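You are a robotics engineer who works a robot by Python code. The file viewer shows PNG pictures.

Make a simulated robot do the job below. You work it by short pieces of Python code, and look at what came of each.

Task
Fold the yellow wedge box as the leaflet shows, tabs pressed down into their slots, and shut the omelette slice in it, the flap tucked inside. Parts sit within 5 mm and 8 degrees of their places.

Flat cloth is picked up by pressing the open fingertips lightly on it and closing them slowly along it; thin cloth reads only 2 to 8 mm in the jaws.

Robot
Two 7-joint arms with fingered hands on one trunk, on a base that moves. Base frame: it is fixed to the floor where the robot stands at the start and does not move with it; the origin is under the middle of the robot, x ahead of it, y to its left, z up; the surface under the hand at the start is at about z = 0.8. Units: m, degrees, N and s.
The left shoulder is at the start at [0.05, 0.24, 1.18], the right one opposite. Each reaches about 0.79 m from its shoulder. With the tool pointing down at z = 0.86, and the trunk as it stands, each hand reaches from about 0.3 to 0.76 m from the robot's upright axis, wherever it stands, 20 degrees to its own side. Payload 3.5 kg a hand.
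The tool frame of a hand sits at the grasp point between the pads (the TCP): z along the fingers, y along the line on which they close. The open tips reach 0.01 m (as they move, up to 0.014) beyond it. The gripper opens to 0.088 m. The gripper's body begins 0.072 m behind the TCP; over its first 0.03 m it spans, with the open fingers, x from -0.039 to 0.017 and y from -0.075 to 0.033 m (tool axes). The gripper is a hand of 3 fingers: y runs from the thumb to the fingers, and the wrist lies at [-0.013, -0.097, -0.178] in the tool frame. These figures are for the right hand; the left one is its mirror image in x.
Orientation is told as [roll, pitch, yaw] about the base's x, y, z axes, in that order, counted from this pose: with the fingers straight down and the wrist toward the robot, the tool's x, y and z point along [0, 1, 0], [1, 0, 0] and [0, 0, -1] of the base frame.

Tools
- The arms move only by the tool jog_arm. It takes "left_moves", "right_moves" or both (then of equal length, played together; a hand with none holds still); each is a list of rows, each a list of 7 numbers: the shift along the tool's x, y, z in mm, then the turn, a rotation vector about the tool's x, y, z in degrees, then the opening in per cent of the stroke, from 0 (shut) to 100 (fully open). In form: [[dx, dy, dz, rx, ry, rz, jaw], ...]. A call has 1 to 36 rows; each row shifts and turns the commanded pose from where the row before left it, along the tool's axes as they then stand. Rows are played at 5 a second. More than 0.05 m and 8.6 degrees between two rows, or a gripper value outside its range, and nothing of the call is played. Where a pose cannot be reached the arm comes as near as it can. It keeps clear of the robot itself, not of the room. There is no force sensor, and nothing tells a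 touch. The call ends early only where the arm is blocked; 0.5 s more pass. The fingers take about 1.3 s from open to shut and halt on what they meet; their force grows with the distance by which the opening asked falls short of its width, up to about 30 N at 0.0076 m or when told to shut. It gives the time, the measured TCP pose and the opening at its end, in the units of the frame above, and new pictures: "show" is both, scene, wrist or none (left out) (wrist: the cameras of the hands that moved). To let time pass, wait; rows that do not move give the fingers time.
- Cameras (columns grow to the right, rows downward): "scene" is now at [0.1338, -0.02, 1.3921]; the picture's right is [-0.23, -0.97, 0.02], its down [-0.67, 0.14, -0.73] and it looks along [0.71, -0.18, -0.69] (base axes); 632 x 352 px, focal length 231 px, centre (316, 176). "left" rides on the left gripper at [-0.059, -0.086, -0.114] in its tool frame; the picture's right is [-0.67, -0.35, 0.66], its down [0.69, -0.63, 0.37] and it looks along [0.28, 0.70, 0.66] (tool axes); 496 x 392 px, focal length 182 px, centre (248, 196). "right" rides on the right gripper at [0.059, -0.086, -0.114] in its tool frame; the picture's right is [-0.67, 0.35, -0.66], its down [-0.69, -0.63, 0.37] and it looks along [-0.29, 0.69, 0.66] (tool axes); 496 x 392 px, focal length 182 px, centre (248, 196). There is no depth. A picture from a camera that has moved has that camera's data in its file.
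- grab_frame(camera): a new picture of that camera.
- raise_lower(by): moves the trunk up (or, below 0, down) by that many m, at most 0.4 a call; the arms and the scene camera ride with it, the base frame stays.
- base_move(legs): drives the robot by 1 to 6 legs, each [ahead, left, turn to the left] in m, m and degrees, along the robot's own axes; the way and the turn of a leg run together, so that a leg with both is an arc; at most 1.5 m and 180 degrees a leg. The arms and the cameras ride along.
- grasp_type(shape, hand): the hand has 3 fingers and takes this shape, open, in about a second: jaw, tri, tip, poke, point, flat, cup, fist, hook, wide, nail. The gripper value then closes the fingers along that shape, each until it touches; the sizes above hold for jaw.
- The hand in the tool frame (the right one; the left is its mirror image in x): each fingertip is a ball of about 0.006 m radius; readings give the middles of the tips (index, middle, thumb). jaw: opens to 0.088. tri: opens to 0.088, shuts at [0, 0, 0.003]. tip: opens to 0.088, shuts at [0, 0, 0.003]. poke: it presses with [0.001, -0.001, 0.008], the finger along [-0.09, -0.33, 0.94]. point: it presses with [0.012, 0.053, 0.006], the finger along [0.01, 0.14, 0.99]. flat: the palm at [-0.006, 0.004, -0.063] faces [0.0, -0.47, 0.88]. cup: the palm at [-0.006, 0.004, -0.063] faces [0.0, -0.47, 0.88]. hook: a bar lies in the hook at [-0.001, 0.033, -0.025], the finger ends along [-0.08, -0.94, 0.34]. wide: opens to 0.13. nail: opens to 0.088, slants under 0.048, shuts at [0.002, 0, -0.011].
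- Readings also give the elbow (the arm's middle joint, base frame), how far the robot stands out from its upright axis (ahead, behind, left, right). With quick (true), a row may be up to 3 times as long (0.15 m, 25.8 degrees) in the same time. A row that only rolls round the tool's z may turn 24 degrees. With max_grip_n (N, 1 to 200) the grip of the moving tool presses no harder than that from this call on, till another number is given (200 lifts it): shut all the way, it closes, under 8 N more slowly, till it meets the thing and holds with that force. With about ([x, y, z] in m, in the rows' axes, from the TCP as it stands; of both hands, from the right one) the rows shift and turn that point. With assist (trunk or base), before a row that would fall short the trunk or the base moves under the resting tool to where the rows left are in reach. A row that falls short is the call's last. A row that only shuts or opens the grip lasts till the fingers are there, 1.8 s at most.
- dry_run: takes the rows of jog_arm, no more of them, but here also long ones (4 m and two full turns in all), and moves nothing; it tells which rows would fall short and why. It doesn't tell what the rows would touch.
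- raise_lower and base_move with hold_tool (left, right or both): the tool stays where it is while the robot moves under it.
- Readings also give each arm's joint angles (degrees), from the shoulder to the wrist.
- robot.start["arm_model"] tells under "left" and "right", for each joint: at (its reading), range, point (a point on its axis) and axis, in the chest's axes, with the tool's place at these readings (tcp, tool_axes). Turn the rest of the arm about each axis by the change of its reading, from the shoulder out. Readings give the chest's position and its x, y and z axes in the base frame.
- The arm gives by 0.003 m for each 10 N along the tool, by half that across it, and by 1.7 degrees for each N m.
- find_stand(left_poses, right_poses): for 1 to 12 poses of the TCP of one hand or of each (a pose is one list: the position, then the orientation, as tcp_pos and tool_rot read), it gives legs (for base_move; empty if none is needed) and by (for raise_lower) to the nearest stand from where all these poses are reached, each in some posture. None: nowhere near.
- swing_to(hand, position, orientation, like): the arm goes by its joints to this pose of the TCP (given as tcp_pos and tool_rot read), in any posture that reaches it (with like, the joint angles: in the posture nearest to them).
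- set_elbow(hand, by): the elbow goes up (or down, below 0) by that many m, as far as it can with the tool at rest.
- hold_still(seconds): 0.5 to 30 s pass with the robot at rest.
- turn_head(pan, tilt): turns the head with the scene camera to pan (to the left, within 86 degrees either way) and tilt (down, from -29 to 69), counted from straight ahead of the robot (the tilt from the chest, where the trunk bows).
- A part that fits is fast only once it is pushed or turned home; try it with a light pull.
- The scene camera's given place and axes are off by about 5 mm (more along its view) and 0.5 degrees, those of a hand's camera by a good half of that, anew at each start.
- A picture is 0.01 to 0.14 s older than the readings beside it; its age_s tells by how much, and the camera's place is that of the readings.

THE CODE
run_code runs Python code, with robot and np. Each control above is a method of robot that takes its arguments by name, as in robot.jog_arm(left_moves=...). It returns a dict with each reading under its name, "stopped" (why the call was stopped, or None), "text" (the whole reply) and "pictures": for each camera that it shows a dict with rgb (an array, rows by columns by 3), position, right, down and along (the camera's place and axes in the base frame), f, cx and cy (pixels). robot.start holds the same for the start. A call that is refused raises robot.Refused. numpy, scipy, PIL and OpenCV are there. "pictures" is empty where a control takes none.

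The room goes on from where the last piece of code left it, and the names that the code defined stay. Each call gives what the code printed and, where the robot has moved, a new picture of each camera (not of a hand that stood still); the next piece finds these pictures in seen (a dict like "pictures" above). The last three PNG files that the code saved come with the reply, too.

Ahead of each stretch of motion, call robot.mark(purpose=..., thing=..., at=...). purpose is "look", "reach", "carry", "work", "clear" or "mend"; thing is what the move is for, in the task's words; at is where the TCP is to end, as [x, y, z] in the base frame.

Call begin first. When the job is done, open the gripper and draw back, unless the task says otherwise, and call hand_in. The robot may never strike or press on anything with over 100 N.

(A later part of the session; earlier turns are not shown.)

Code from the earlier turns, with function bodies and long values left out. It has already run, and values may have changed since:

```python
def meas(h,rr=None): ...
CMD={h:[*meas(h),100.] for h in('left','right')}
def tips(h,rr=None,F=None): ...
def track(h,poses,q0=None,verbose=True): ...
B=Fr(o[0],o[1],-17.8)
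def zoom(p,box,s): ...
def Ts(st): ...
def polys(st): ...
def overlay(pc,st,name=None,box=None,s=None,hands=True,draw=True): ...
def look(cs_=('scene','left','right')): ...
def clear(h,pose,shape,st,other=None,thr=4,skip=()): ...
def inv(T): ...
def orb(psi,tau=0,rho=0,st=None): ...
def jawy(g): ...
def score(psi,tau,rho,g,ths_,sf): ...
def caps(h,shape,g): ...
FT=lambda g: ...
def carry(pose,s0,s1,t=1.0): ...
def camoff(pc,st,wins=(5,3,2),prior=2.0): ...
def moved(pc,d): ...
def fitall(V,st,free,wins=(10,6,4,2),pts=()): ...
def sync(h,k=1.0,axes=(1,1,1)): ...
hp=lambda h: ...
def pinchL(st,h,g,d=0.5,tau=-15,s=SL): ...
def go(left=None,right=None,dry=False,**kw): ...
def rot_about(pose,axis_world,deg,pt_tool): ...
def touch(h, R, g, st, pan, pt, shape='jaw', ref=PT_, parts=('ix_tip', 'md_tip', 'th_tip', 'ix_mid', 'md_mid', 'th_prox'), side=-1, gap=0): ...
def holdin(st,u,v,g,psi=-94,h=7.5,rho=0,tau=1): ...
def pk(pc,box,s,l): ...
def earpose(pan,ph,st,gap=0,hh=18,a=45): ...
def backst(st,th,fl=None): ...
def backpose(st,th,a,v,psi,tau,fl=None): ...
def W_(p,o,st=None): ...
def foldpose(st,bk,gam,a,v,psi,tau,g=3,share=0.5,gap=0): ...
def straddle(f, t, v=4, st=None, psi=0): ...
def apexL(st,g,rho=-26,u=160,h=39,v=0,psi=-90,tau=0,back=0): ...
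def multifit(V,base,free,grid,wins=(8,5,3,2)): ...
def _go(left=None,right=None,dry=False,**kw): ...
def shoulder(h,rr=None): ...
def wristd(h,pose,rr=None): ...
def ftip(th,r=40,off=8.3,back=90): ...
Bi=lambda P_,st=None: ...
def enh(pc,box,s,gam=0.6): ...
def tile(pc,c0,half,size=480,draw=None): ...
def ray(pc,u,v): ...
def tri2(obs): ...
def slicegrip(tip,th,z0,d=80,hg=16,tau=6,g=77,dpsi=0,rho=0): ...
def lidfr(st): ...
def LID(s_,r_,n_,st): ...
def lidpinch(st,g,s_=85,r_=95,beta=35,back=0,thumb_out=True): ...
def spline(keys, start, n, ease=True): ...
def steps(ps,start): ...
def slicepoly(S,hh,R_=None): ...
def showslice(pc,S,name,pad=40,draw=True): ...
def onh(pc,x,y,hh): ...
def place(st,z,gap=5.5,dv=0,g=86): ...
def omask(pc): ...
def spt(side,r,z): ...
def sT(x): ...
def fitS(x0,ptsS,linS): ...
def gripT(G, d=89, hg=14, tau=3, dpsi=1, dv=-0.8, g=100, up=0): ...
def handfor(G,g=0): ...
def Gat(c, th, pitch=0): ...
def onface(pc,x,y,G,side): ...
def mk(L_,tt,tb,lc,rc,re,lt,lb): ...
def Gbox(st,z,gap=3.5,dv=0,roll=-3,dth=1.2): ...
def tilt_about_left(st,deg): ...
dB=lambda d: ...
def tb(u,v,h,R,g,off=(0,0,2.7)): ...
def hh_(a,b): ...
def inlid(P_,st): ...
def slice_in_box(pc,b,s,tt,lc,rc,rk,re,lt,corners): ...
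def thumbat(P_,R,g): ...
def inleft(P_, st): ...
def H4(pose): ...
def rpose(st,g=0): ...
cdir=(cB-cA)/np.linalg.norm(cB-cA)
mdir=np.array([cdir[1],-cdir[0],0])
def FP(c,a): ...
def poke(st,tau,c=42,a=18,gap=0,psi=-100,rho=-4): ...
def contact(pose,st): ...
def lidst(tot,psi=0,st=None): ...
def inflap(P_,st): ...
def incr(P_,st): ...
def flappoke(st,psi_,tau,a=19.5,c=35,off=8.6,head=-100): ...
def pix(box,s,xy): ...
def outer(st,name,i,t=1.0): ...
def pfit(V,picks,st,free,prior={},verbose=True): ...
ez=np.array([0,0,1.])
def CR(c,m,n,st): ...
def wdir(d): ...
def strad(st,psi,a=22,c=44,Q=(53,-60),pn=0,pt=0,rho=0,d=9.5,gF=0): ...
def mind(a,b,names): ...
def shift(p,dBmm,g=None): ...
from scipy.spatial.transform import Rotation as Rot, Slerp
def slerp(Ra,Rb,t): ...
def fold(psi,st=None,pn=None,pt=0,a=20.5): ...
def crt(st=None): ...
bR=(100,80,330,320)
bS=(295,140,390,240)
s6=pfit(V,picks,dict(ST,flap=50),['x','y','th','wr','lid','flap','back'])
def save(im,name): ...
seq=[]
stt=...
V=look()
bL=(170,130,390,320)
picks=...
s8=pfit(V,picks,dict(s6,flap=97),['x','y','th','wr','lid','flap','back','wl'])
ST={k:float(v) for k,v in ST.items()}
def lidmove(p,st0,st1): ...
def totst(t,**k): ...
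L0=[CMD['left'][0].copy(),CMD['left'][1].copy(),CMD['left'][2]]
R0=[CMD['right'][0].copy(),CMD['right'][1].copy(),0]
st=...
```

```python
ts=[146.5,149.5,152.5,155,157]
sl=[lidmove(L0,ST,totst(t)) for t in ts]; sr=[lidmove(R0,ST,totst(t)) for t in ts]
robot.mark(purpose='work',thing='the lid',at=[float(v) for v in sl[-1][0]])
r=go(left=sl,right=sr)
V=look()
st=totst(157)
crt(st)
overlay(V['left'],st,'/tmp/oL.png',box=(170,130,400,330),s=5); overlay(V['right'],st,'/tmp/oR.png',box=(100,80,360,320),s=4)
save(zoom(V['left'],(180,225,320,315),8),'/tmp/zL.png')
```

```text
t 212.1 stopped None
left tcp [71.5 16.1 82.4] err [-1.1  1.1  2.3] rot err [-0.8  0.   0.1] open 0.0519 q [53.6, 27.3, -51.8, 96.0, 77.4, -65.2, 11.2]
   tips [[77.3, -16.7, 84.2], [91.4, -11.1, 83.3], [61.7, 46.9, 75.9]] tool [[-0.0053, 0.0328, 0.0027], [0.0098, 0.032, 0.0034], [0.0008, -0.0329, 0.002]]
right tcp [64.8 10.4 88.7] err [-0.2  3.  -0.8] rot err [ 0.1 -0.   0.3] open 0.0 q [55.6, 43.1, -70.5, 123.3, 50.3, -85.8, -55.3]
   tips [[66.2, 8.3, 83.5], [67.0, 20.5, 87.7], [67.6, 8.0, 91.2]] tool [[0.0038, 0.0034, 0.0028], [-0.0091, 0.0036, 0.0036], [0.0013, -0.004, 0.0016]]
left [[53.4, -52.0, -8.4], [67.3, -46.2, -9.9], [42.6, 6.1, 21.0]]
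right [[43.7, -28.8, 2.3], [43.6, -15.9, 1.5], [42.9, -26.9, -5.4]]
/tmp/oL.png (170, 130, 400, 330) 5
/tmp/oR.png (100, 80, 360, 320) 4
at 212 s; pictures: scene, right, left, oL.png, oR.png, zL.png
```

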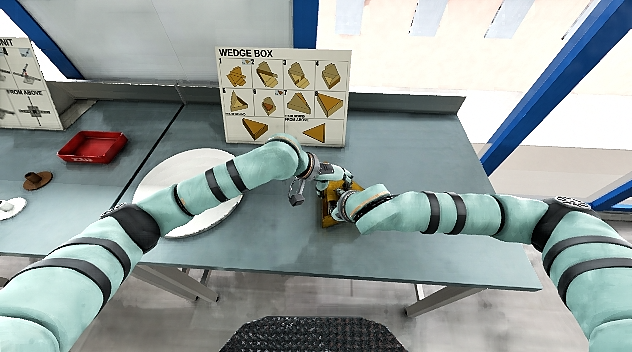

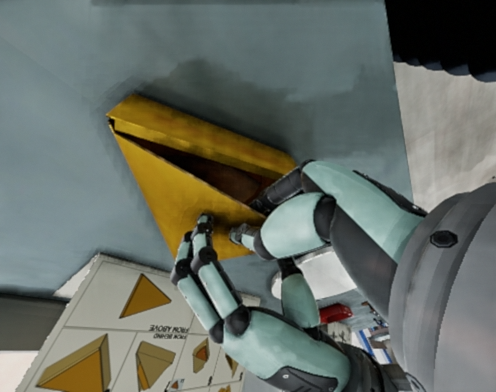

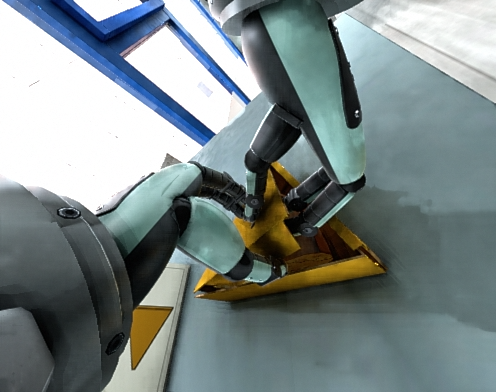

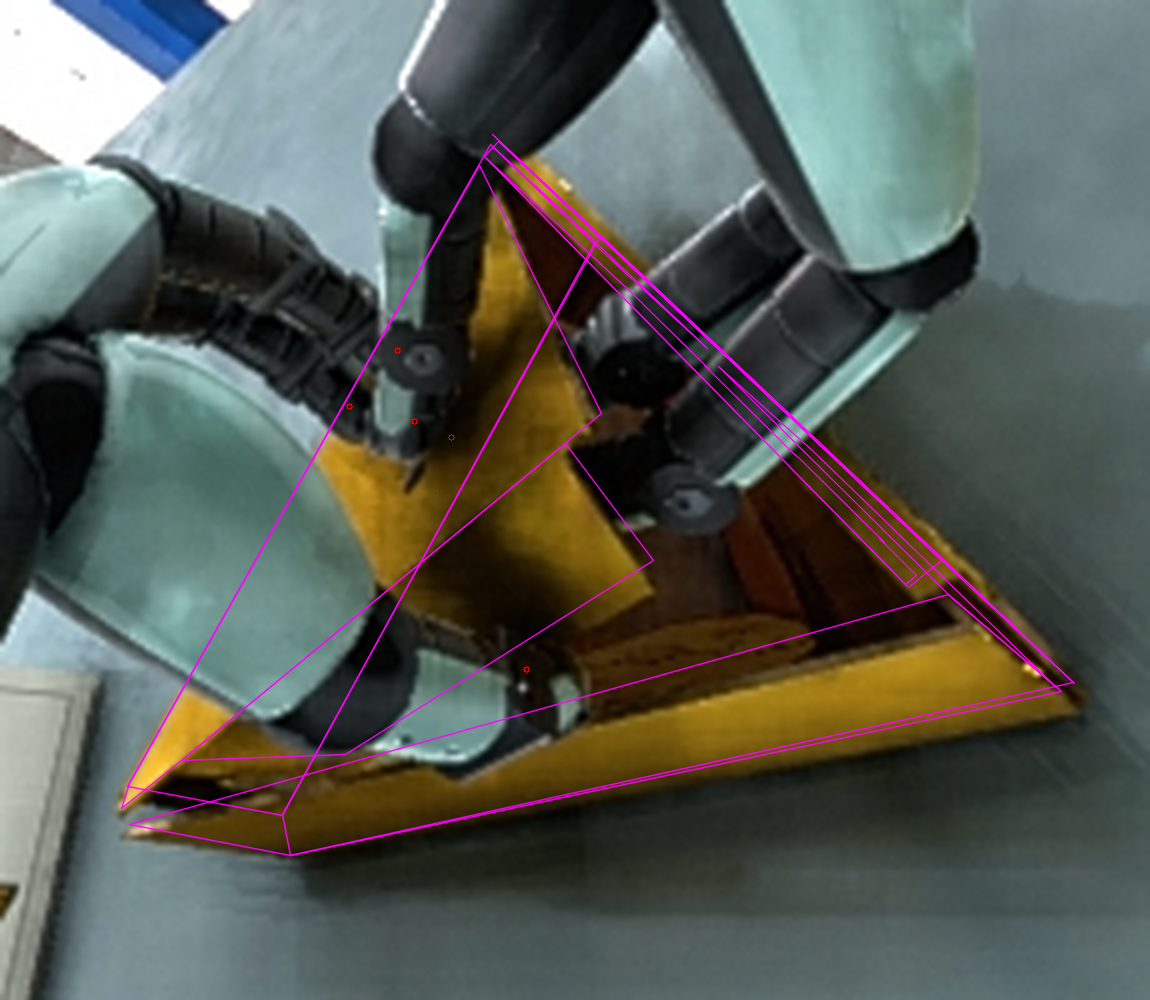

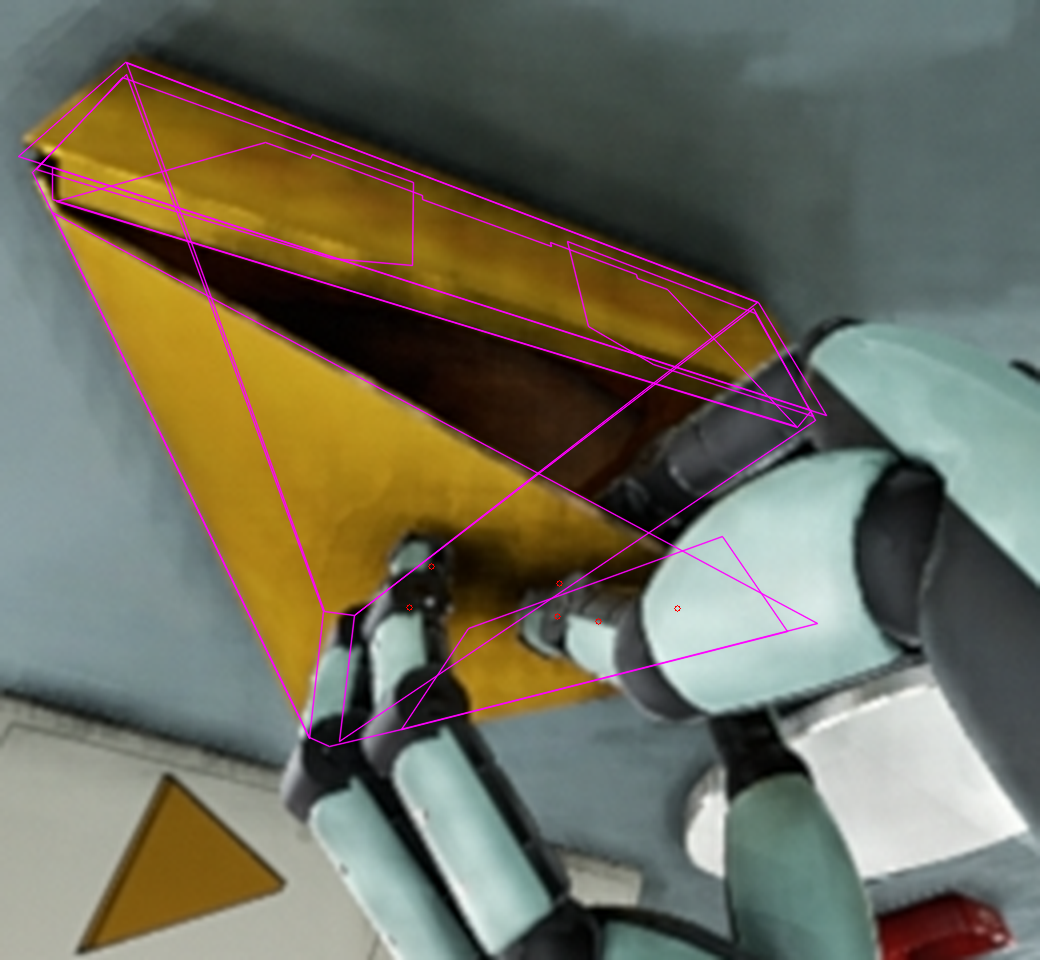

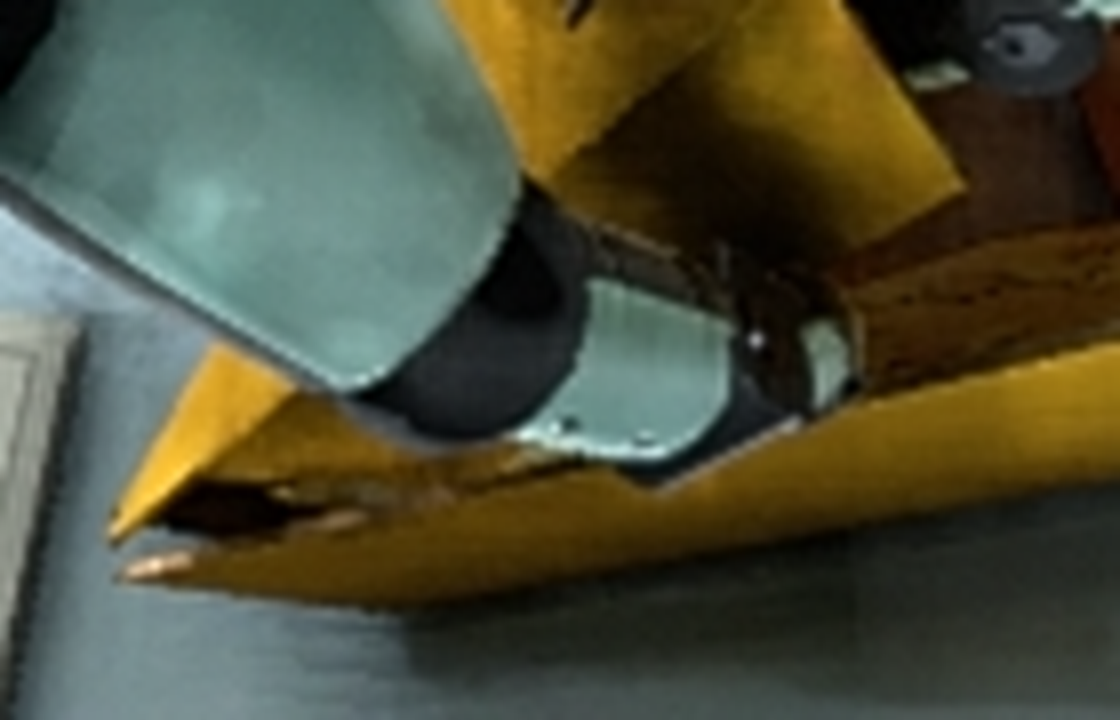

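```python
ims=[robot.grab_frame(camera='left')['pictures']['left']['rgb'].astype(float) for _ in range(4)]
pc=dict(V['left']); pc['rgb']=np.clip(np.mean(ims,0),0,255).astype('uint8')
z=np.asarray(zoom(pc,(188,262,268,310),15)).astype(float)
save(255*(z/255)**0.6,'/tmp/zL.png')
bL=(170,130,400,330); bR=(100,80,360,320)
picks=[('left','lid',1,2,pix(bL,5,(592,437))),('left','flap',3,2,pix(bL,5,(562,458))),('left','flap',2,1,pix(bL,5,(655,592))),('left','flap',0,2,pix((180,225),8,(205,478))),
('left','lid',3,1,pix((180,225),8,(112,540))),('left','wl',2,1,pix((180,225),8,(118,576))),('left','wl',3,2,pix((180,225),8,(395,615))),('left','wl',1,1,pix(bL,5,(972,615))),('left','wl',0,2,pix(bL,5,(1080,712))),
('right','back',3,2,pix(bR,4,(128,52))),('right','back',2,2,pix(bR,4,(22,138))),('right','lid',0,2,pix(bR,4,(54,210))),('right','back',0,2,pix(bR,4,(760,292)))]
s9=pfit(V,picks,totst(157),['x','y','th','wr','lid','flap','back','wl'])
s10=pfit({'left':V['left']},[p for p in picks if p[0]=='left'],s9,['x','y','th','z','lid','flap','wl'])
for s in (s9,s10): print(s['wr']+s['lid'],inleft(polys(s)['flap'][1],s))
overlay(pc,s10,'/tmp/oL.png',box=(188,262,268,310),s=15)
```

```text
{'x': np.float64(37.9), 'y': np.float64(-29.2), 'th': np.float64(22.1), 'wr': np.float64(92.6), 'lid': np.float64(63.8), 'flap': np.float64(94.9), 'back': np.float64(88.8), 'wl': np.float64(89.4)}
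   ('left', 'lid', 1) [-0.7 -6.1]
   ('left', 'flap', 3) [ 1.  -0.1]
   ('left', 'flap', 2) [1.2 0. ]
   ('left', 'flap', 0) [ 0.6 -0.2]
   ('left', 'lid', 3) [ 0.3 -0.7]
   ('left', 'wl', 2) [1.3 0.1]
   ('left', 'wl', 3) [-0.8  1. ]
   ('left', 'wl', 1) [-2.1  0.5]
   ('left', 'wl', 0) [-1.5 -0.6]
   ('right', 'back', 3) [ 0.9 -0.4]
   ('right', 'back', 2) [ 0.5 -0. ]
   ('right', 'lid', 0) [-0.1  1.2]
   ('right', 'back', 0) [1.3 1.6]
{'x': np.float64(36.9), 'y': np.float64(-28.1), 'th': np.float64(21.9), 'z': np.float64(1.4), 'lid': np.float64(63.7), 'flap': np.float64(95.9), 'wl': np.float64(90.0)}
   ('left', 'lid', 1) [-0.8 -6.1]
   ('left', 'flap', 3) [0.9 0.1]
   ('left', 'flap', 2) [1.4 0. ]
   ('left', 'flap', 0) [0.1 0.1]
   ('left', 'lid', 3) [-0.2 -0.5]
   ('left', 'wl', 2) [ 0.9 -0.2]
   ('left', 'wl', 3) [-1.   1.3]
   ('left', 'wl', 1) [-1.   0.6]
   ('left', 'wl', 0) [-0.1  0.5]
156.46768231338294 (array(1.07135163), np.float64(47.37481084130235))
156.32272077807212 (array(0.9716383), np.float64(47.44178441248173))
/tmp/oL.png (188, 262, 268, 310) 15
at 212 s; pictures: zL.png, oL.png
```

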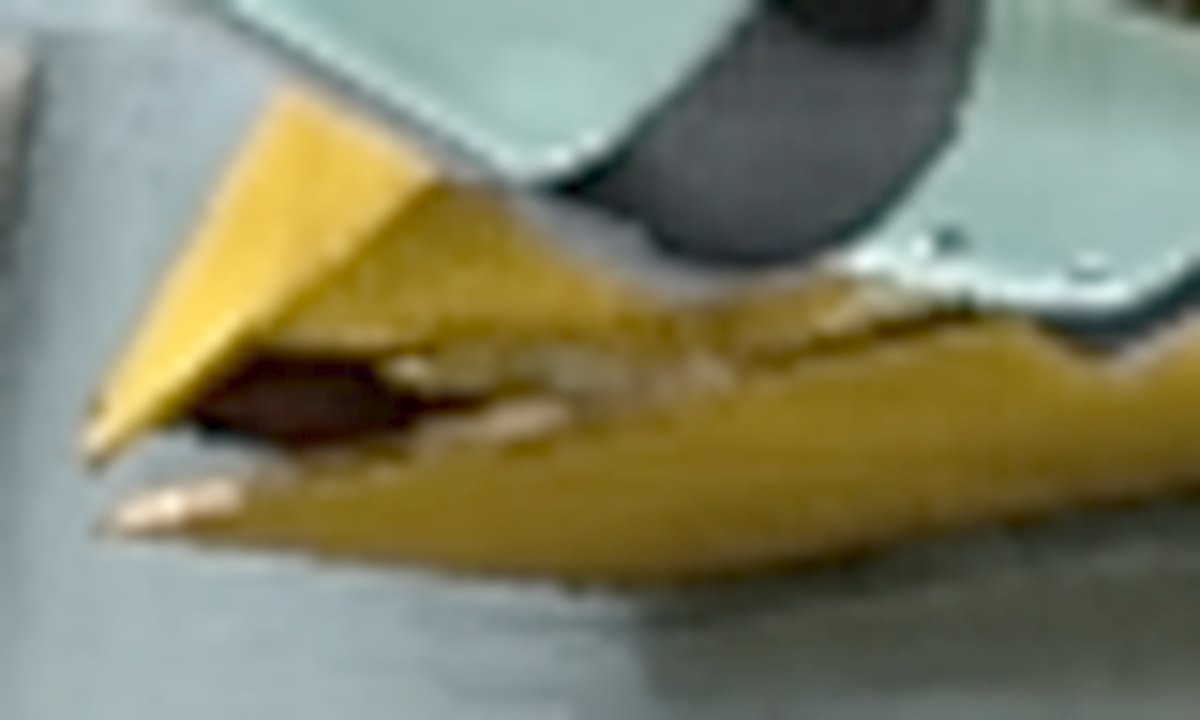

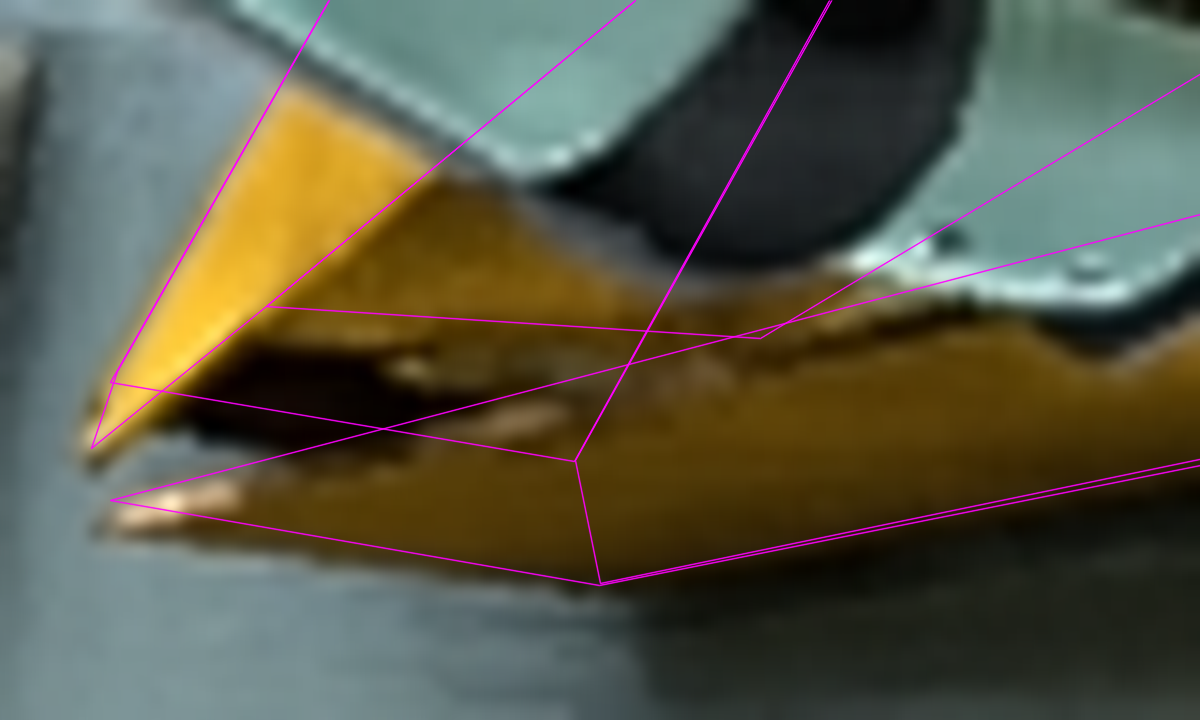

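```python
ST=dict(ST,x=37.9,y=-29.2,th=22.1,wr=92.2,lid=64.2,flap=95.0,wl=89.6,back=89.0)
def ixpose(P,R,g): return [P-R@np.array([-5,jawy(g),3])/1000,R,g]
L1=[CMD['left'][0].copy(),CMD['left'][1].copy(),CMD['left'][2]]
PI=L1[0]+L1[1]@np.array([-5,jawy(L1[2]),3])/1000
print('index cmd',B.l(PI),incr(B.l(PI),ST))
seq=[]
for a,g in [(2,68),(5.5,74),(9,74),(12,74)]:
    R=L1[1]@Rot.from_rotvec([np.radians(a),0,0]).as_matrix()
    p=ixpose(PI,R,g); seq.append(p)
    th=B.l(p[0]+R@np.array([0,-jawy(g),3])/1000)
    print(a,g,incr(th,ST).round(1),hh_(p,CMD['right']),clear('left',p,'jaw',ST,thr=6))
```

```text
index cmd [ 78.99735776 -18.78623311  81.22643187] [ 56.61151338 -55.18881283  -6.44701929]
2 68 [42.4  8.7 24.3] (np.float64(12.3), 'ix_mid', 'th_tip') {'ix_tip:lid': -0.4, 'md_tip:lid': 1.6, 'th_tip:flap': 3.8}
5.5 74 [39.6 14.8 22.3] (np.float64(13.0), 'ix_mid', 'th_tip') {'ix_tip:lid': -0.4, 'md_tip:lid': 1.6}
9 74 [38.2 16.1 18. ] (np.float64(14.0), 'ix_mid', 'th_tip') {'ix_tip:lid': -0.4, 'md_tip:lid': 1.6}
12 74 [37.1 17.  14.2] (np.float64(14.5), 'ix_tip', 'ix_tip') {'ix_tip:lid': -0.3, 'md_tip:lid': 1.7}
at 212 s; pictures: none, as the robot has not moved
```

```python
r=go(left=seq)
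V=look()
crt()
overlay(V['left'],ST,'/tmp/oL.png',box=(170,120,400,330),s=5)
z=np.asarray(zoom(V['left'],(175,205,325,315),8)).astype(float)
save(255*(z/255)**0.7,'/tmp/zL.png')
```

```text
t 213.4 stopped None
left tcp [69.9 20.8 87.9] err [-1.3  1.8  0.3] rot err [-1.2  0.1  0.1] open 0.0653 q [62.2, 25.9, -56.2, 92.6, 84.2, -77.5, 20.5]
   tips [[78.1, -17.7, 82.1], [90.6, -12.6, 82.1], [56.3, 57.9, 88.3]] tool [[-0.0048, 0.0394, 0.0032], [0.0086, 0.0387, 0.0031], [-0.0007, -0.0394, 0.0023]]
right tcp [64.8 10.  89. ] err [-0.2  2.5 -0.5] rot err [ 0.1 -0.   0.2] open 0.0 q [55.6, 43.1, -70.4, 123.4, 50.4, -85.9, -55.2]
   tips [[66.3, 7.9, 83.8], [67.0, 20.1, 88.0], [67.5, 8.4, 92.2]] tool [[0.0038, 0.0034, 0.0028], [-0.0091, 0.0036, 0.0036], [0.0003, -0.0042, 0.0013]]
left [[55.6, -53.9, -6.7], [67.6, -48.4, -8.8], [34.9, 19.0, 15.1]]
right [[44.4, -29.6, 2.4], [44.3, -16.7, 1.7], [43.1, -26.7, -5.5]]
/tmp/oL.png (170, 120, 400, 330) 5
at 213 s; pictures: scene, left, oL.png, zL.png
```

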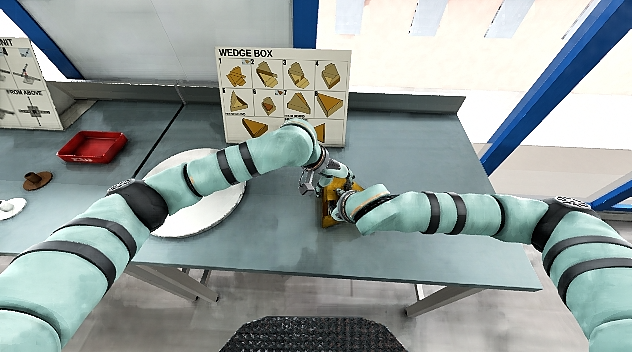

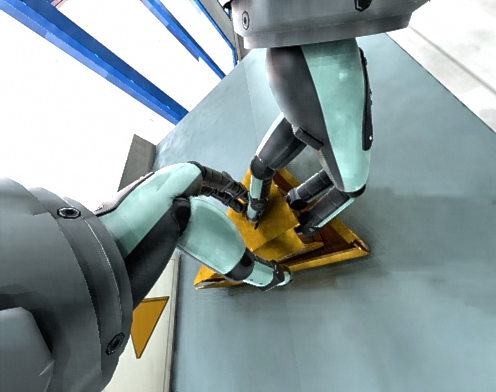

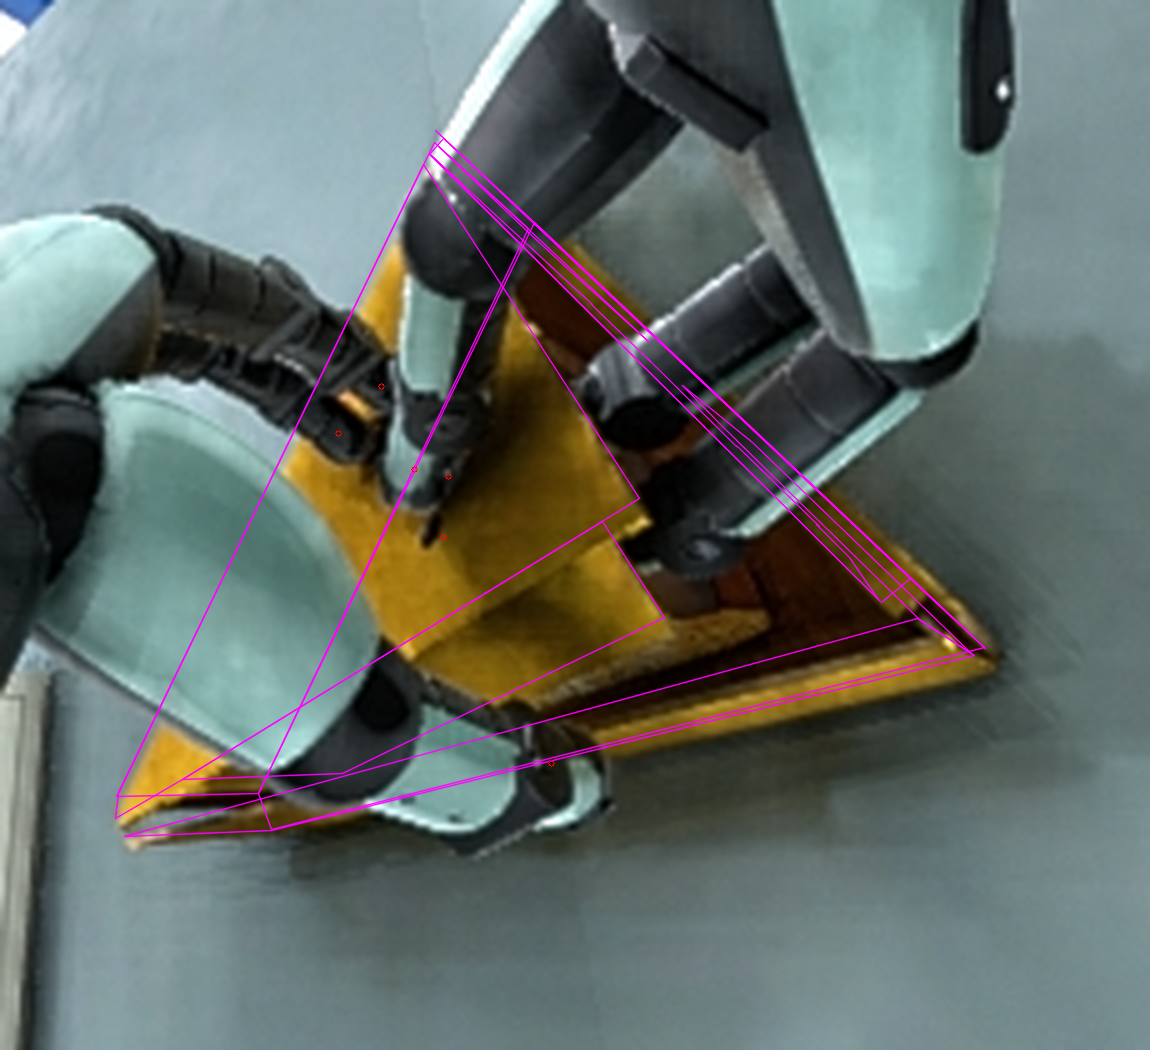

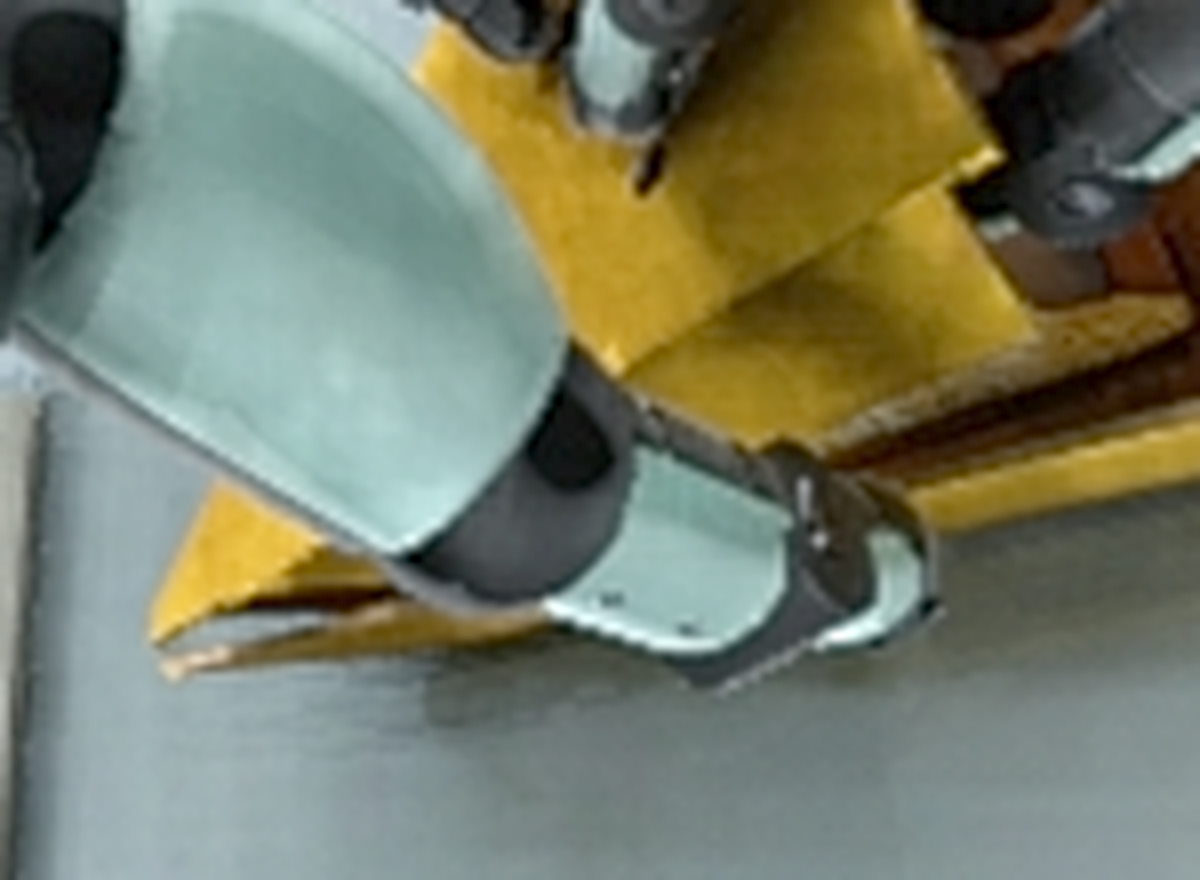

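```python
RB=np.c_[wdir([1,0,0]),wdir([0,1,0]),wdir([0,0,1])]
R1=[CMD['right'][0].copy(),CMD['right'][1].copy(),0]
Tl=Ts(ST)['lid'][:3,:3]; Cm=np.c_[cdir,mdir,ez]
print('tool axes in (c,m,n):\n',((Tl@Cm).T@RB.T@R1[1]).round(2))
print('tool axes in B:\n',(RB.T@R1[1]).round(2))
nl=Ts(ST)['lid'][:3,2]
Rm=meas('right'); 
off=np.array([-0.2,2.5,-0.5])
def chk(p,st,thr=8):
    q=shift(p,off)
    return clear('right',q,'jaw',st,thr=thr)
print('now',chk(R1,ST))
zb=RB.T@R1[1][:,2]; zin=zb-nl*(zb@nl); zin/=np.linalg.norm(zin); print(zb.round(2),zin.round(2))
for st in [totst(156.4),totst(158.5)]:
  print('tot',st['wr']+st['lid'])
  for d,up in [(0,4),(8,4.5),(16,5),(24,6),(32,9),(42,15),(55,26)]:
    p=shift(R1,-zin*d-nl*up,g=15)
    print(d,up,B.l(p[0]).round(1),chk(p,st),hh_(CMD['left'],p)[0])
for (x,y) in [(765,620),(680,612)]:
    u=pix((170,120),5,(x,y))-np.array([2.0,3.0]); P_=onh(V['left'],u[0],u[1],38); print(P_, inleft(np.r_[np.ravel(P_)[:2],38],ST))
```

```text
tool axes in (c,m,n):
 [[ 0.07 -0.06  1.  ]
 [-1.    0.06  0.07]
 [ 0.07  1.    0.06]]
tool axes in B:
 [[-0.01 -0.34  0.94]
 [-0.93  0.34  0.11]
 [-0.36 -0.88 -0.32]]
now {'ix_mid:lid': 2.2, 'ix_tip:lid': -2.1, 'md_mid:flap': 7.1, 'md_mid:lid': 1.2, 'md_tip:lid': -3.0, 'th_prox:lid': 6.5, 'th_tip:lid': 0.4}
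[ 0.94  0.11 -0.32] [ 0.96  0.1  -0.27]
tot 156.4
0 4 [66.2  6.3 93.1] {'ix_mid:lid': 3.7, 'ix_tip:lid': 0.4, 'md_mid:flap': 7.1, 'md_mid:lid': 2.8, 'md_tip:lid': -0.5} 11.0
8 4.5 [58.6  5.4 95.8] {'ix_mid:lid': 3.2, 'ix_tip:lid': -0.1, 'md_mid:lid': 2.3, 'md_tip:lid': -1.0} 13.7
16 5 [51.1  4.5 98.4] {'ix_mid:lid': 2.9, 'ix_tip:lid': -0.6, 'md_mid:lid': 1.8, 'md_tip:lid': -1.5} 17.6
24 6 [ 43.7   3.4 101.4] {'ix_mid:lid': 5.6, 'ix_tip:lid': -1.6, 'md_mid:lid': 1.9, 'md_tip:lid': -2.5} 22.1
32 9 [ 36.9   1.8 106.3] {'ix_tip:lid': -4.0, 'md_mid:lid': 5.3, 'md_tip:lid': -5.5} 24.0
42 15 [ 29.   -0.8 114.5] {'ix_tip:lid': 4.6, 'md_tip:lid': 0.6} 26.1
55 26 [ 19.7  -5.2 128.1] {} 29.4
tot 158.5
0 4 [66.2  6.3 93.1] {'ix_mid:lid': 0.2, 'ix_tip:lid': -2.7, 'md_mid:flap': 6.7, 'md_mid:lid': -1.1, 'md_prox:lid': 7.6, 'md_tip:lid': -4.0} 11.0
8 4.5 [58.6  5.4 95.8] {'ix_mid:lid': -0.5, 'ix_tip:lid': -3.4, 'md_mid:flap': 7.9, 'md_mid:lid': -1.8, 'md_tip:lid': -4.7} 13.7
16 5 [51.1  4.5 98.4] {'ix_mid:lid': -0.9, 'ix_tip:lid': -4.1, 'md_mid:lid': -2.5, 'md_tip:lid': -5.4} 17.6
24 6 [ 43.7   3.4 101.4] {'ix_mid:lid': 3.1, 'ix_tip:lid': -5.3, 'md_mid:lid': -1.7, 'md_tip:lid': -6.6} 22.1
32 9 [ 36.9   1.8 106.3] {'ix_tip:lid': -4.9, 'md_mid:lid': 4.0, 'md_tip:lid': -4.4} 24.0
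42 15 [ 29.   -0.8 114.5] {'ix_tip:lid': 6.4, 'md_tip:lid': 3.7} 26.1
55 26 [ 19.7  -5.2 128.1] {} 29.4
[35.83097351 33.40632288 38.        ] (array(12.45985933), np.float64(37.61290407156434))
[50.59595631 26.99721602 38.        ] (array(18.58418591), np.float64(37.57174024368691))
at 213 s; pictures: none, as the robot has not moved
```

```python
sr=[]
for d,up,g in [(0,0,10),(0,0,18),(1,0,18),(8,-0.3,18),(19,-0.6,18),(32,-0.5,18),(46,2,20),(60,8,25),(72,16,30),(82,24,35),(89,30,38),(93,34,40),(94,35,40)]:
    p=shift(R1,-zin*d-nl*up,g=g); sr.append(p)
    print(d,up,B.l(p[0]).round(1),chk(p,totst(157.5),thr=9))
L2=[CMD['left'][0].copy(),CMD['left'][1].copy(),CMD['left'][2]]
def press(t,n=-5.0,R=None,g=74):
    return ixpose(B.w(CR(56.6,-55.2,n,totst(t))),L2[1] if R is None else R,g)
sl=[L2]*7+[press(t,n) for t,n in [(158.5,-6.2),(162.5,-5.8),(167.5,-5.5),(172.5,-5.2),(177,-5),(180,-5)]]
for a,b,t in zip(sl,sr,[156.4]*7+[158.5,162.5,167.5,172.5,177,180]):
    print(t,B.l(a[0]).round(1),hh_(a,b)[0],clear('left',a,'jaw',totst(t,flap=np.interp(t,[157,180],[94,86])),thr=9))
track('right',[sr[5],sr[-1]]); track('left',[sl[-1]])
r=go(left=sl,right=sr,dry=True)
```

```text
0 0 [65.   7.4 89.5] {'ix_mid:back': 8.9, 'ix_mid:inner': 8.8, 'ix_mid:lid': 4.0, 'ix_mid:strip': 8.6, 'ix_prox:back': 7.9, 'ix_prox:inner': 7.8, 'ix_prox:strip': 7.6, 'ix_tip:lid': 0.6, 'md_mid:flap': 6.9, 'md_mid:lid': 2.9, 'md_tip:flap': 8.7, 'md_tip:lid': -0.5, 'th_tip:lid': 6.4}
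0 0 [65.   7.4 89.5] {'ix_mid:back': 7.3, 'ix_mid:inner': 7.6, 'ix_mid:lid': 7.0, 'ix_mid:strip': 7.2, 'ix_prox:back': 6.3, 'ix_prox:el': 8.0, 'ix_prox:inner': 6.6, 'ix_prox:strip': 6.2, 'ix_tip:lid': 4.1, 'md_mid:flap': 6.6, 'md_mid:lid': 5.9, 'md_tip:flap': 8.1, 'md_tip:lid': 3.0}
1 0 [64.1  7.3 89.7] {'ix_mid:back': 7.5, 'ix_mid:inner': 8.1, 'ix_mid:lid': 7.0, 'ix_mid:strip': 7.4, 'ix_prox:back': 6.5, 'ix_prox:el': 8.4, 'ix_prox:inner': 7.1, 'ix_prox:strip': 6.4, 'ix_tip:lid': 4.1, 'md_mid:flap': 6.7, 'md_mid:lid': 5.9, 'md_tip:flap': 8.2, 'md_tip:lid': 3.0}
8 -0.3 [57.3  6.7 91.4] {'ix_mid:lid': 7.2, 'ix_prox:back': 9.0, 'ix_prox:strip': 9.0, 'ix_tip:lid': 4.3, 'md_mid:flap': 7.9, 'md_mid:lid': 6.1, 'md_tip:flap': 8.7, 'md_tip:lid': 3.2}
19 -0.6 [46.6  5.8 94. ] {'ix_mid:lid': 8.1, 'ix_tip:lid': 4.4, 'md_mid:lid': 6.2, 'md_tip:lid': 3.3}
32 -0.5 [34.2  4.5 97.6] {'ix_tip:lid': 4.3, 'md_tip:lid': 3.1}
46 2 [ 21.5   2.5 103.7] {'md_tip:lid': 6.1}
60 8 [  9.8  -0.6 112.9] {}
72 16 [  0.6  -4.  123.5] {}
82 24 [ -6.8  -7.2 133.5] {}
89 30 [-11.8  -9.5 140.9] {}
93 34 [-14.5 -11.  145.6] {}
94 35 [-15.1 -11.4 146.8] {}
156.4 [71.2 19.  87.6] 12.8 {'ix_tip:lid': -0.3, 'md_tip:lid': 1.7}
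156.4 [71.2 19.  87.6] 11.5 {'ix_tip:lid': -0.3, 'md_tip:lid': 1.7}
156.4 [71.2 19.  87.6] 11.7 {'ix_tip:lid': -0.3, 'md_tip:lid': 1.7}
156.4 [71.2 19.  87.6] 14.4 {'ix_tip:lid': -0.3, 'md_tip:lid': 1.7}
156.4 [71.2 19.  87.6] 21.0 {'ix_tip:lid': -0.3, 'md_tip:lid': 1.7}
156.4 [71.2 19.  87.6] 30.3 {'ix_tip:lid': -0.3, 'md_tip:lid': 1.7}
156.4 [71.2 19.  87.6] 36.4 {'ix_tip:lid': -0.3, 'md_tip:lid': 1.7}
158.5 [70.4 19.8 85.4] 39.9 {'ix_tip:lid': -0.5, 'md_tip:lid': 1.2}
162.5 [69.1 21.1 81.4] 41.6 {'ix_tip:lid': -0.9, 'md_tip:lid': 0.4}
167.5 [67.8 22.5 76.3] 46.2 {'ix_tip:lid': -1.2, 'md_tip:lid': -0.3}
172.5 [66.8 23.4 71.1] 52.2 {'ix_tip:lid': -1.4, 'md_tip:lid': -1.1}
177 [66.2 24.  66.3] 57.1 {'ix_tip:lid': -1.6, 'md_tip:lid': -1.8}
180 [65.9 24.3 63.3] 59.0 {'ix_tip:lid': -1.6, 'md_tip:lid': -2.1}
[ 54.  44. -71. 130.  51. -92. -50.] 0.0 [-113. -323.  242.]
[   8.   -1.  -29.  142.   48. -135.  -93.] 0.4 [-312. -149.   78.]
[ 60.  25. -58.  91.  82. -76.  19.] 0.0 [-76. 362. 232.]
13 rows; every row is in reach
left fingertips at the last pose, as now bent (base frame): [[0.545, -0.417, 0.857], [0.559, -0.416, 0.857], [0.548, -0.339, 0.863]]
right fingertips at the last pose, as now bent (base frame): [[0.464, -0.389, 0.942], [0.468, -0.377, 0.946], [0.465, -0.389, 0.95]]
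at 213 s; pictures: scene
```

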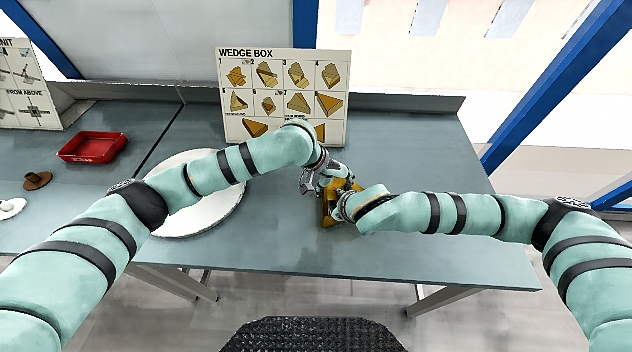

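```python
sr=sr[:7]
p0=B.l(sr[-1][0]); 
for q,g in [((13,-3,111),24),((8,-13,119),30),((6,-26,126),36),((6,-38,131),40),((6,-46,134),40),((6,-49,135),40)]:
    sr.append([B.w(np.array(q,float)),R1[1],g])
for a,b,t in zip(sl,sr,[157.5]*7+[158.5,162.5,167.5,172.5,177,180]): print(t,hh_(a,b)[0],chk(b,totst(t),thr=9))
track('right',[sr[5],sr[8],sr[-1]])
robot.mark(purpose='work',thing='the lid',at=[float(v) for v in sl[-1][0]])
r=go(left=sl,right=sr)
V=look()
st=totst(178,flap=87)
crt(st)
overlay(V['left'],st,'/tmp/oL.png'); overlay(V['right'],st,'/tmp/oR.png');overlay(V['scene'],st,'/tmp/oS.png',box=(295,140,390,240),s=9)
```

```text
157.5 12.8 {'ix_mid:back': 8.9, 'ix_mid:inner': 8.8, 'ix_mid:lid': 4.0, 'ix_mid:strip': 8.6, 'ix_prox:back': 7.9, 'ix_prox:inner': 7.8, 'ix_prox:strip': 7.6, 'ix_tip:lid': 0.6, 'md_mid:flap': 6.9, 'md_mid:lid': 2.9, 'md_tip:flap': 8.7, 'md_tip:lid': -0.5, 'th_tip:lid': 6.4}
157.5 11.5 {'ix_mid:back': 7.3, 'ix_mid:inner': 7.6, 'ix_mid:lid': 7.0, 'ix_mid:strip': 7.2, 'ix_prox:back': 6.3, 'ix_prox:el': 8.0, 'ix_prox:inner': 6.6, 'ix_prox:strip': 6.2, 'ix_tip:lid': 4.1, 'md_mid:flap': 6.6, 'md_mid:lid': 5.9, 'md_tip:flap': 8.1, 'md_tip:lid': 3.0}
157.5 11.7 {'ix_mid:back': 7.5, 'ix_mid:inner': 8.1, 'ix_mid:lid': 7.0, 'ix_mid:strip': 7.4, 'ix_prox:back': 6.5, 'ix_prox:el': 8.4, 'ix_prox:inner': 7.1, 'ix_prox:strip': 6.4, 'ix_tip:lid': 4.1, 'md_mid:flap': 6.7, 'md_mid:lid': 5.9, 'md_tip:flap': 8.2, 'md_tip:lid': 3.0}
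157.5 14.4 {'ix_mid:lid': 7.2, 'ix_prox:back': 9.0, 'ix_prox:strip': 9.0, 'ix_tip:lid': 4.3, 'md_mid:flap': 7.9, 'md_mid:lid': 6.1, 'md_tip:flap': 8.7, 'md_tip:lid': 3.2}
157.5 21.0 {'ix_mid:lid': 8.1, 'ix_tip:lid': 4.4, 'md_mid:lid': 6.2, 'md_tip:lid': 3.3}
157.5 30.3 {'ix_tip:lid': 4.3, 'md_tip:lid': 3.1}
157.5 36.4 {'md_tip:lid': 6.1}
158.5 37.7 {}
162.5 38.0 {}
167.5 42.1 {}
172.5 50.0 {}
177 54.9 {}
180 55.5 {}
[ 54.  44. -71. 130.  51. -92. -50.] 0.0 [-113. -323.  242.]
[ 54.  48. -70. 138.  54. -97. -46.] 0.0 [-119. -341.  252.]
[  31.   43.  -44.  142.   60. -107.  -65.] 0.1 [-197. -349.  179.]
t 217.4 stopped None
left tcp [65.6 24.7 62. ] err [-0.3  0.4 -1.3] rot err [-1.   0.3  0. ] open 0.0644 q [59.3, 25.6, -57.3, 91.9, 81.3, -75.1, 18.3]
   tips [[73.6, -13.6, 55.8], [86.2, -8.8, 56.0], [52.1, 61.8, 62.5]] tool [[-0.0049, 0.0392, 0.0035], [0.0086, 0.0387, 0.0031], [-0.0007, -0.0394, 0.0023]]
right tcp [  6.2 -48.8 135.1] err [0.2 0.2 0.1] rot err [ 0.3 -0.1  0.1] open 0.0343 q [53.0, 57.5, -67.5, 143.1, 54.8, -91.6, -49.3]
   tips [[1.3, -45.2, 112.4], [0.8, -32.4, 117.2], [16.2, -56.3, 156.6]] tool [[0.0049, 0.0228, 0.0031], [-0.0088, 0.0231, 0.0025], [-0.0009, -0.0248, 0.0018]]
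left [[56.5, -55.2, -1.8], [69.0, -50.2, -2.2], [33.6, 20.0, -6.1]]
right [[-16.7, -86.5, -57.3], [-17.6, -73.6, -61.9], [-2.8, -96.3, -102.1]]
/tmp/oL.png (148, 110, 379, 310) 4
/tmp/oR.png (134, 130, 305, 288) 6
/tmp/oS.png (295, 140, 390, 240) 9
at 217 s; pictures: scene, right, left, oL.png, oR.png, oS.png
```

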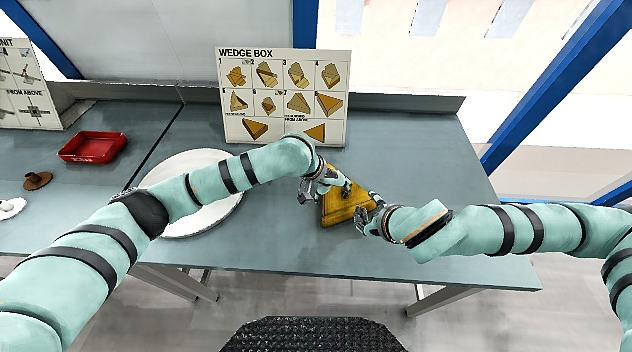

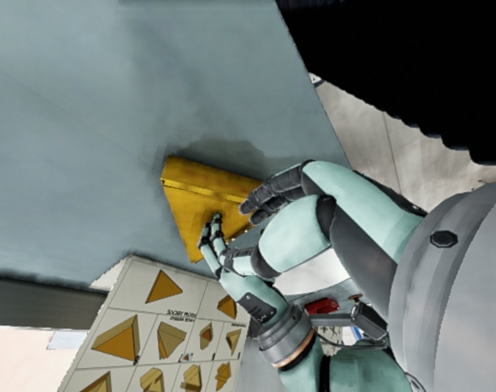

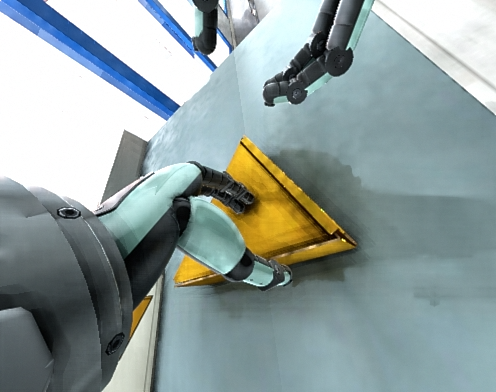

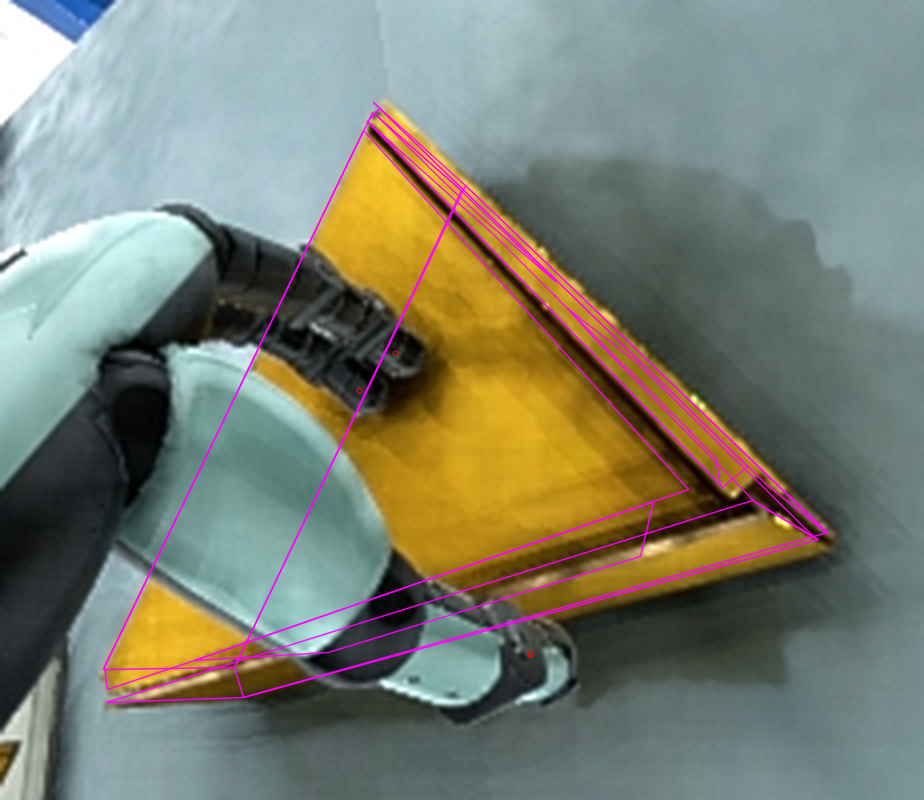

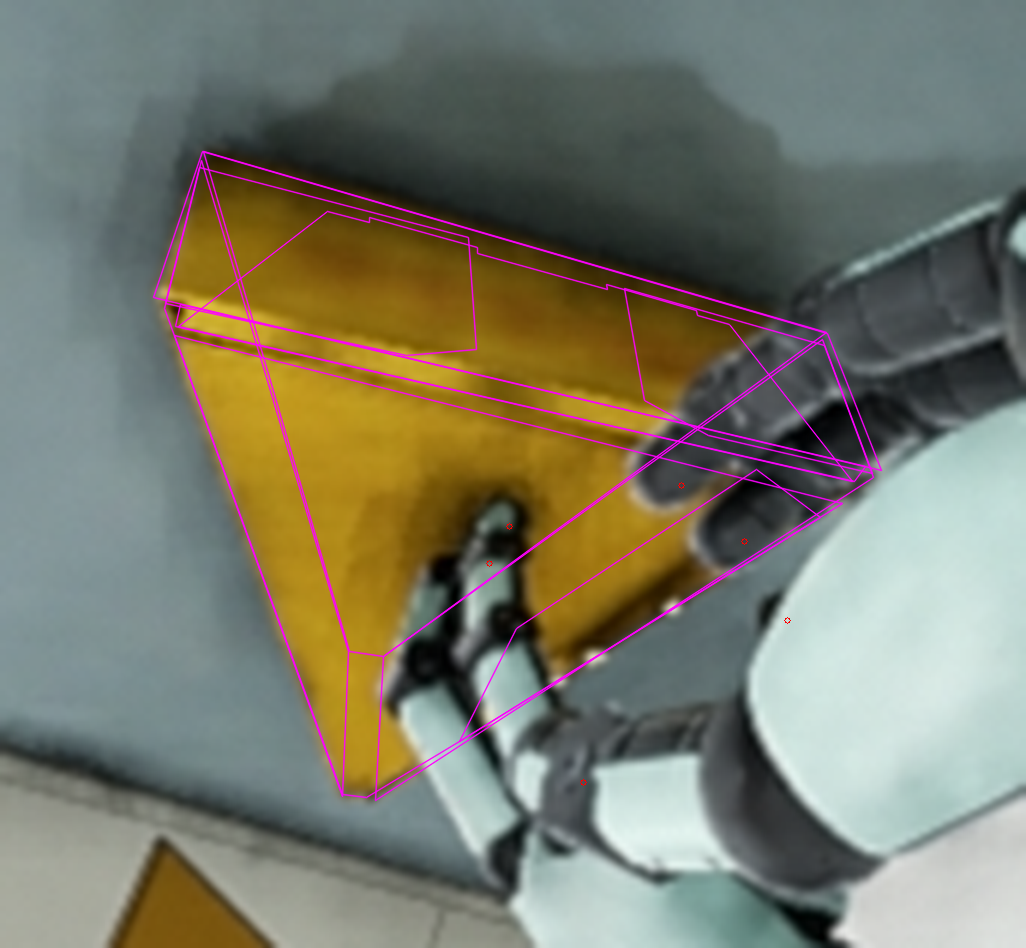

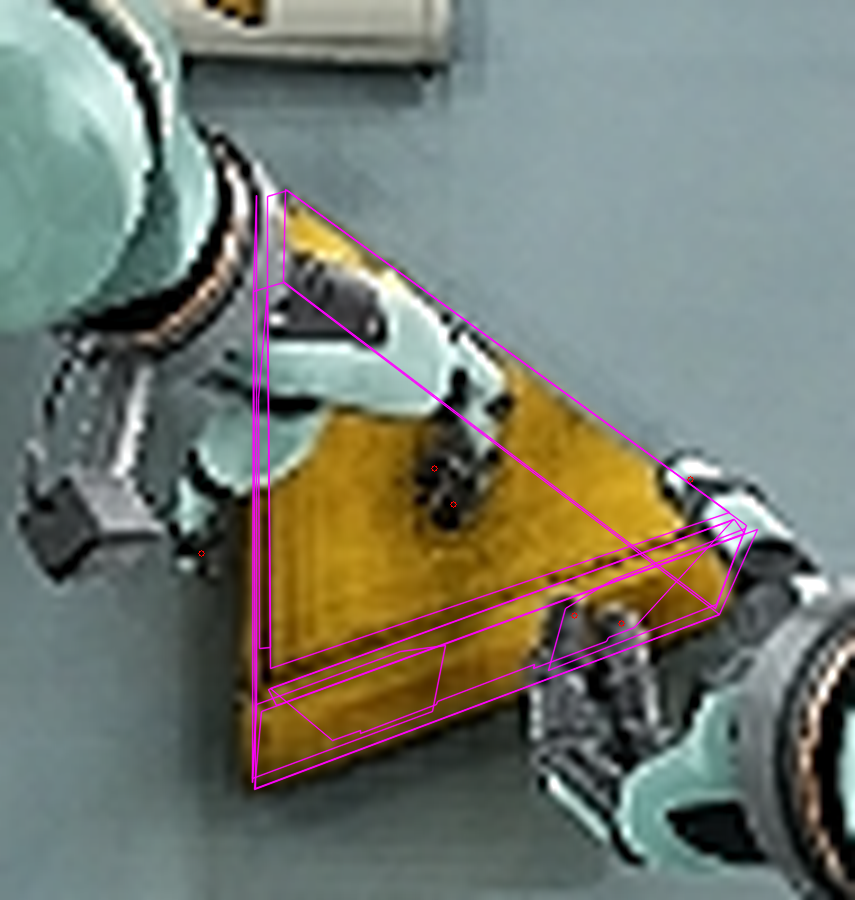

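```python
def avg(cam,n=4):
    ims=[robot.grab_frame(camera=cam)['pictures'][cam] for _ in range(n)]
    pc=dict(ims[0]); pc['rgb']=np.clip(np.mean([i['rgb'].astype(float) for i in ims],0),0,255).astype('uint8'); return pc
pc=avg('left')
z=np.asarray(zoom(pc,(270,185,370,275),11)).astype(float); save(255*(z/255)**0.7,'/tmp/zL.png')
overlay(pc,totst(183,flap=87),'/tmp/oL.png',box=(270,185,370,275),s=11)
pr=avg('right')
z=np.asarray(zoom(pr,(150,145,270,275),8)).astype(float); save(255*(z/255)**0.7,'/tmp/zR.png')
```

```text
/tmp/oL.png (270, 185, 370, 275) 11
at 217 s; pictures: zL.png, oL.png, zR.png
```

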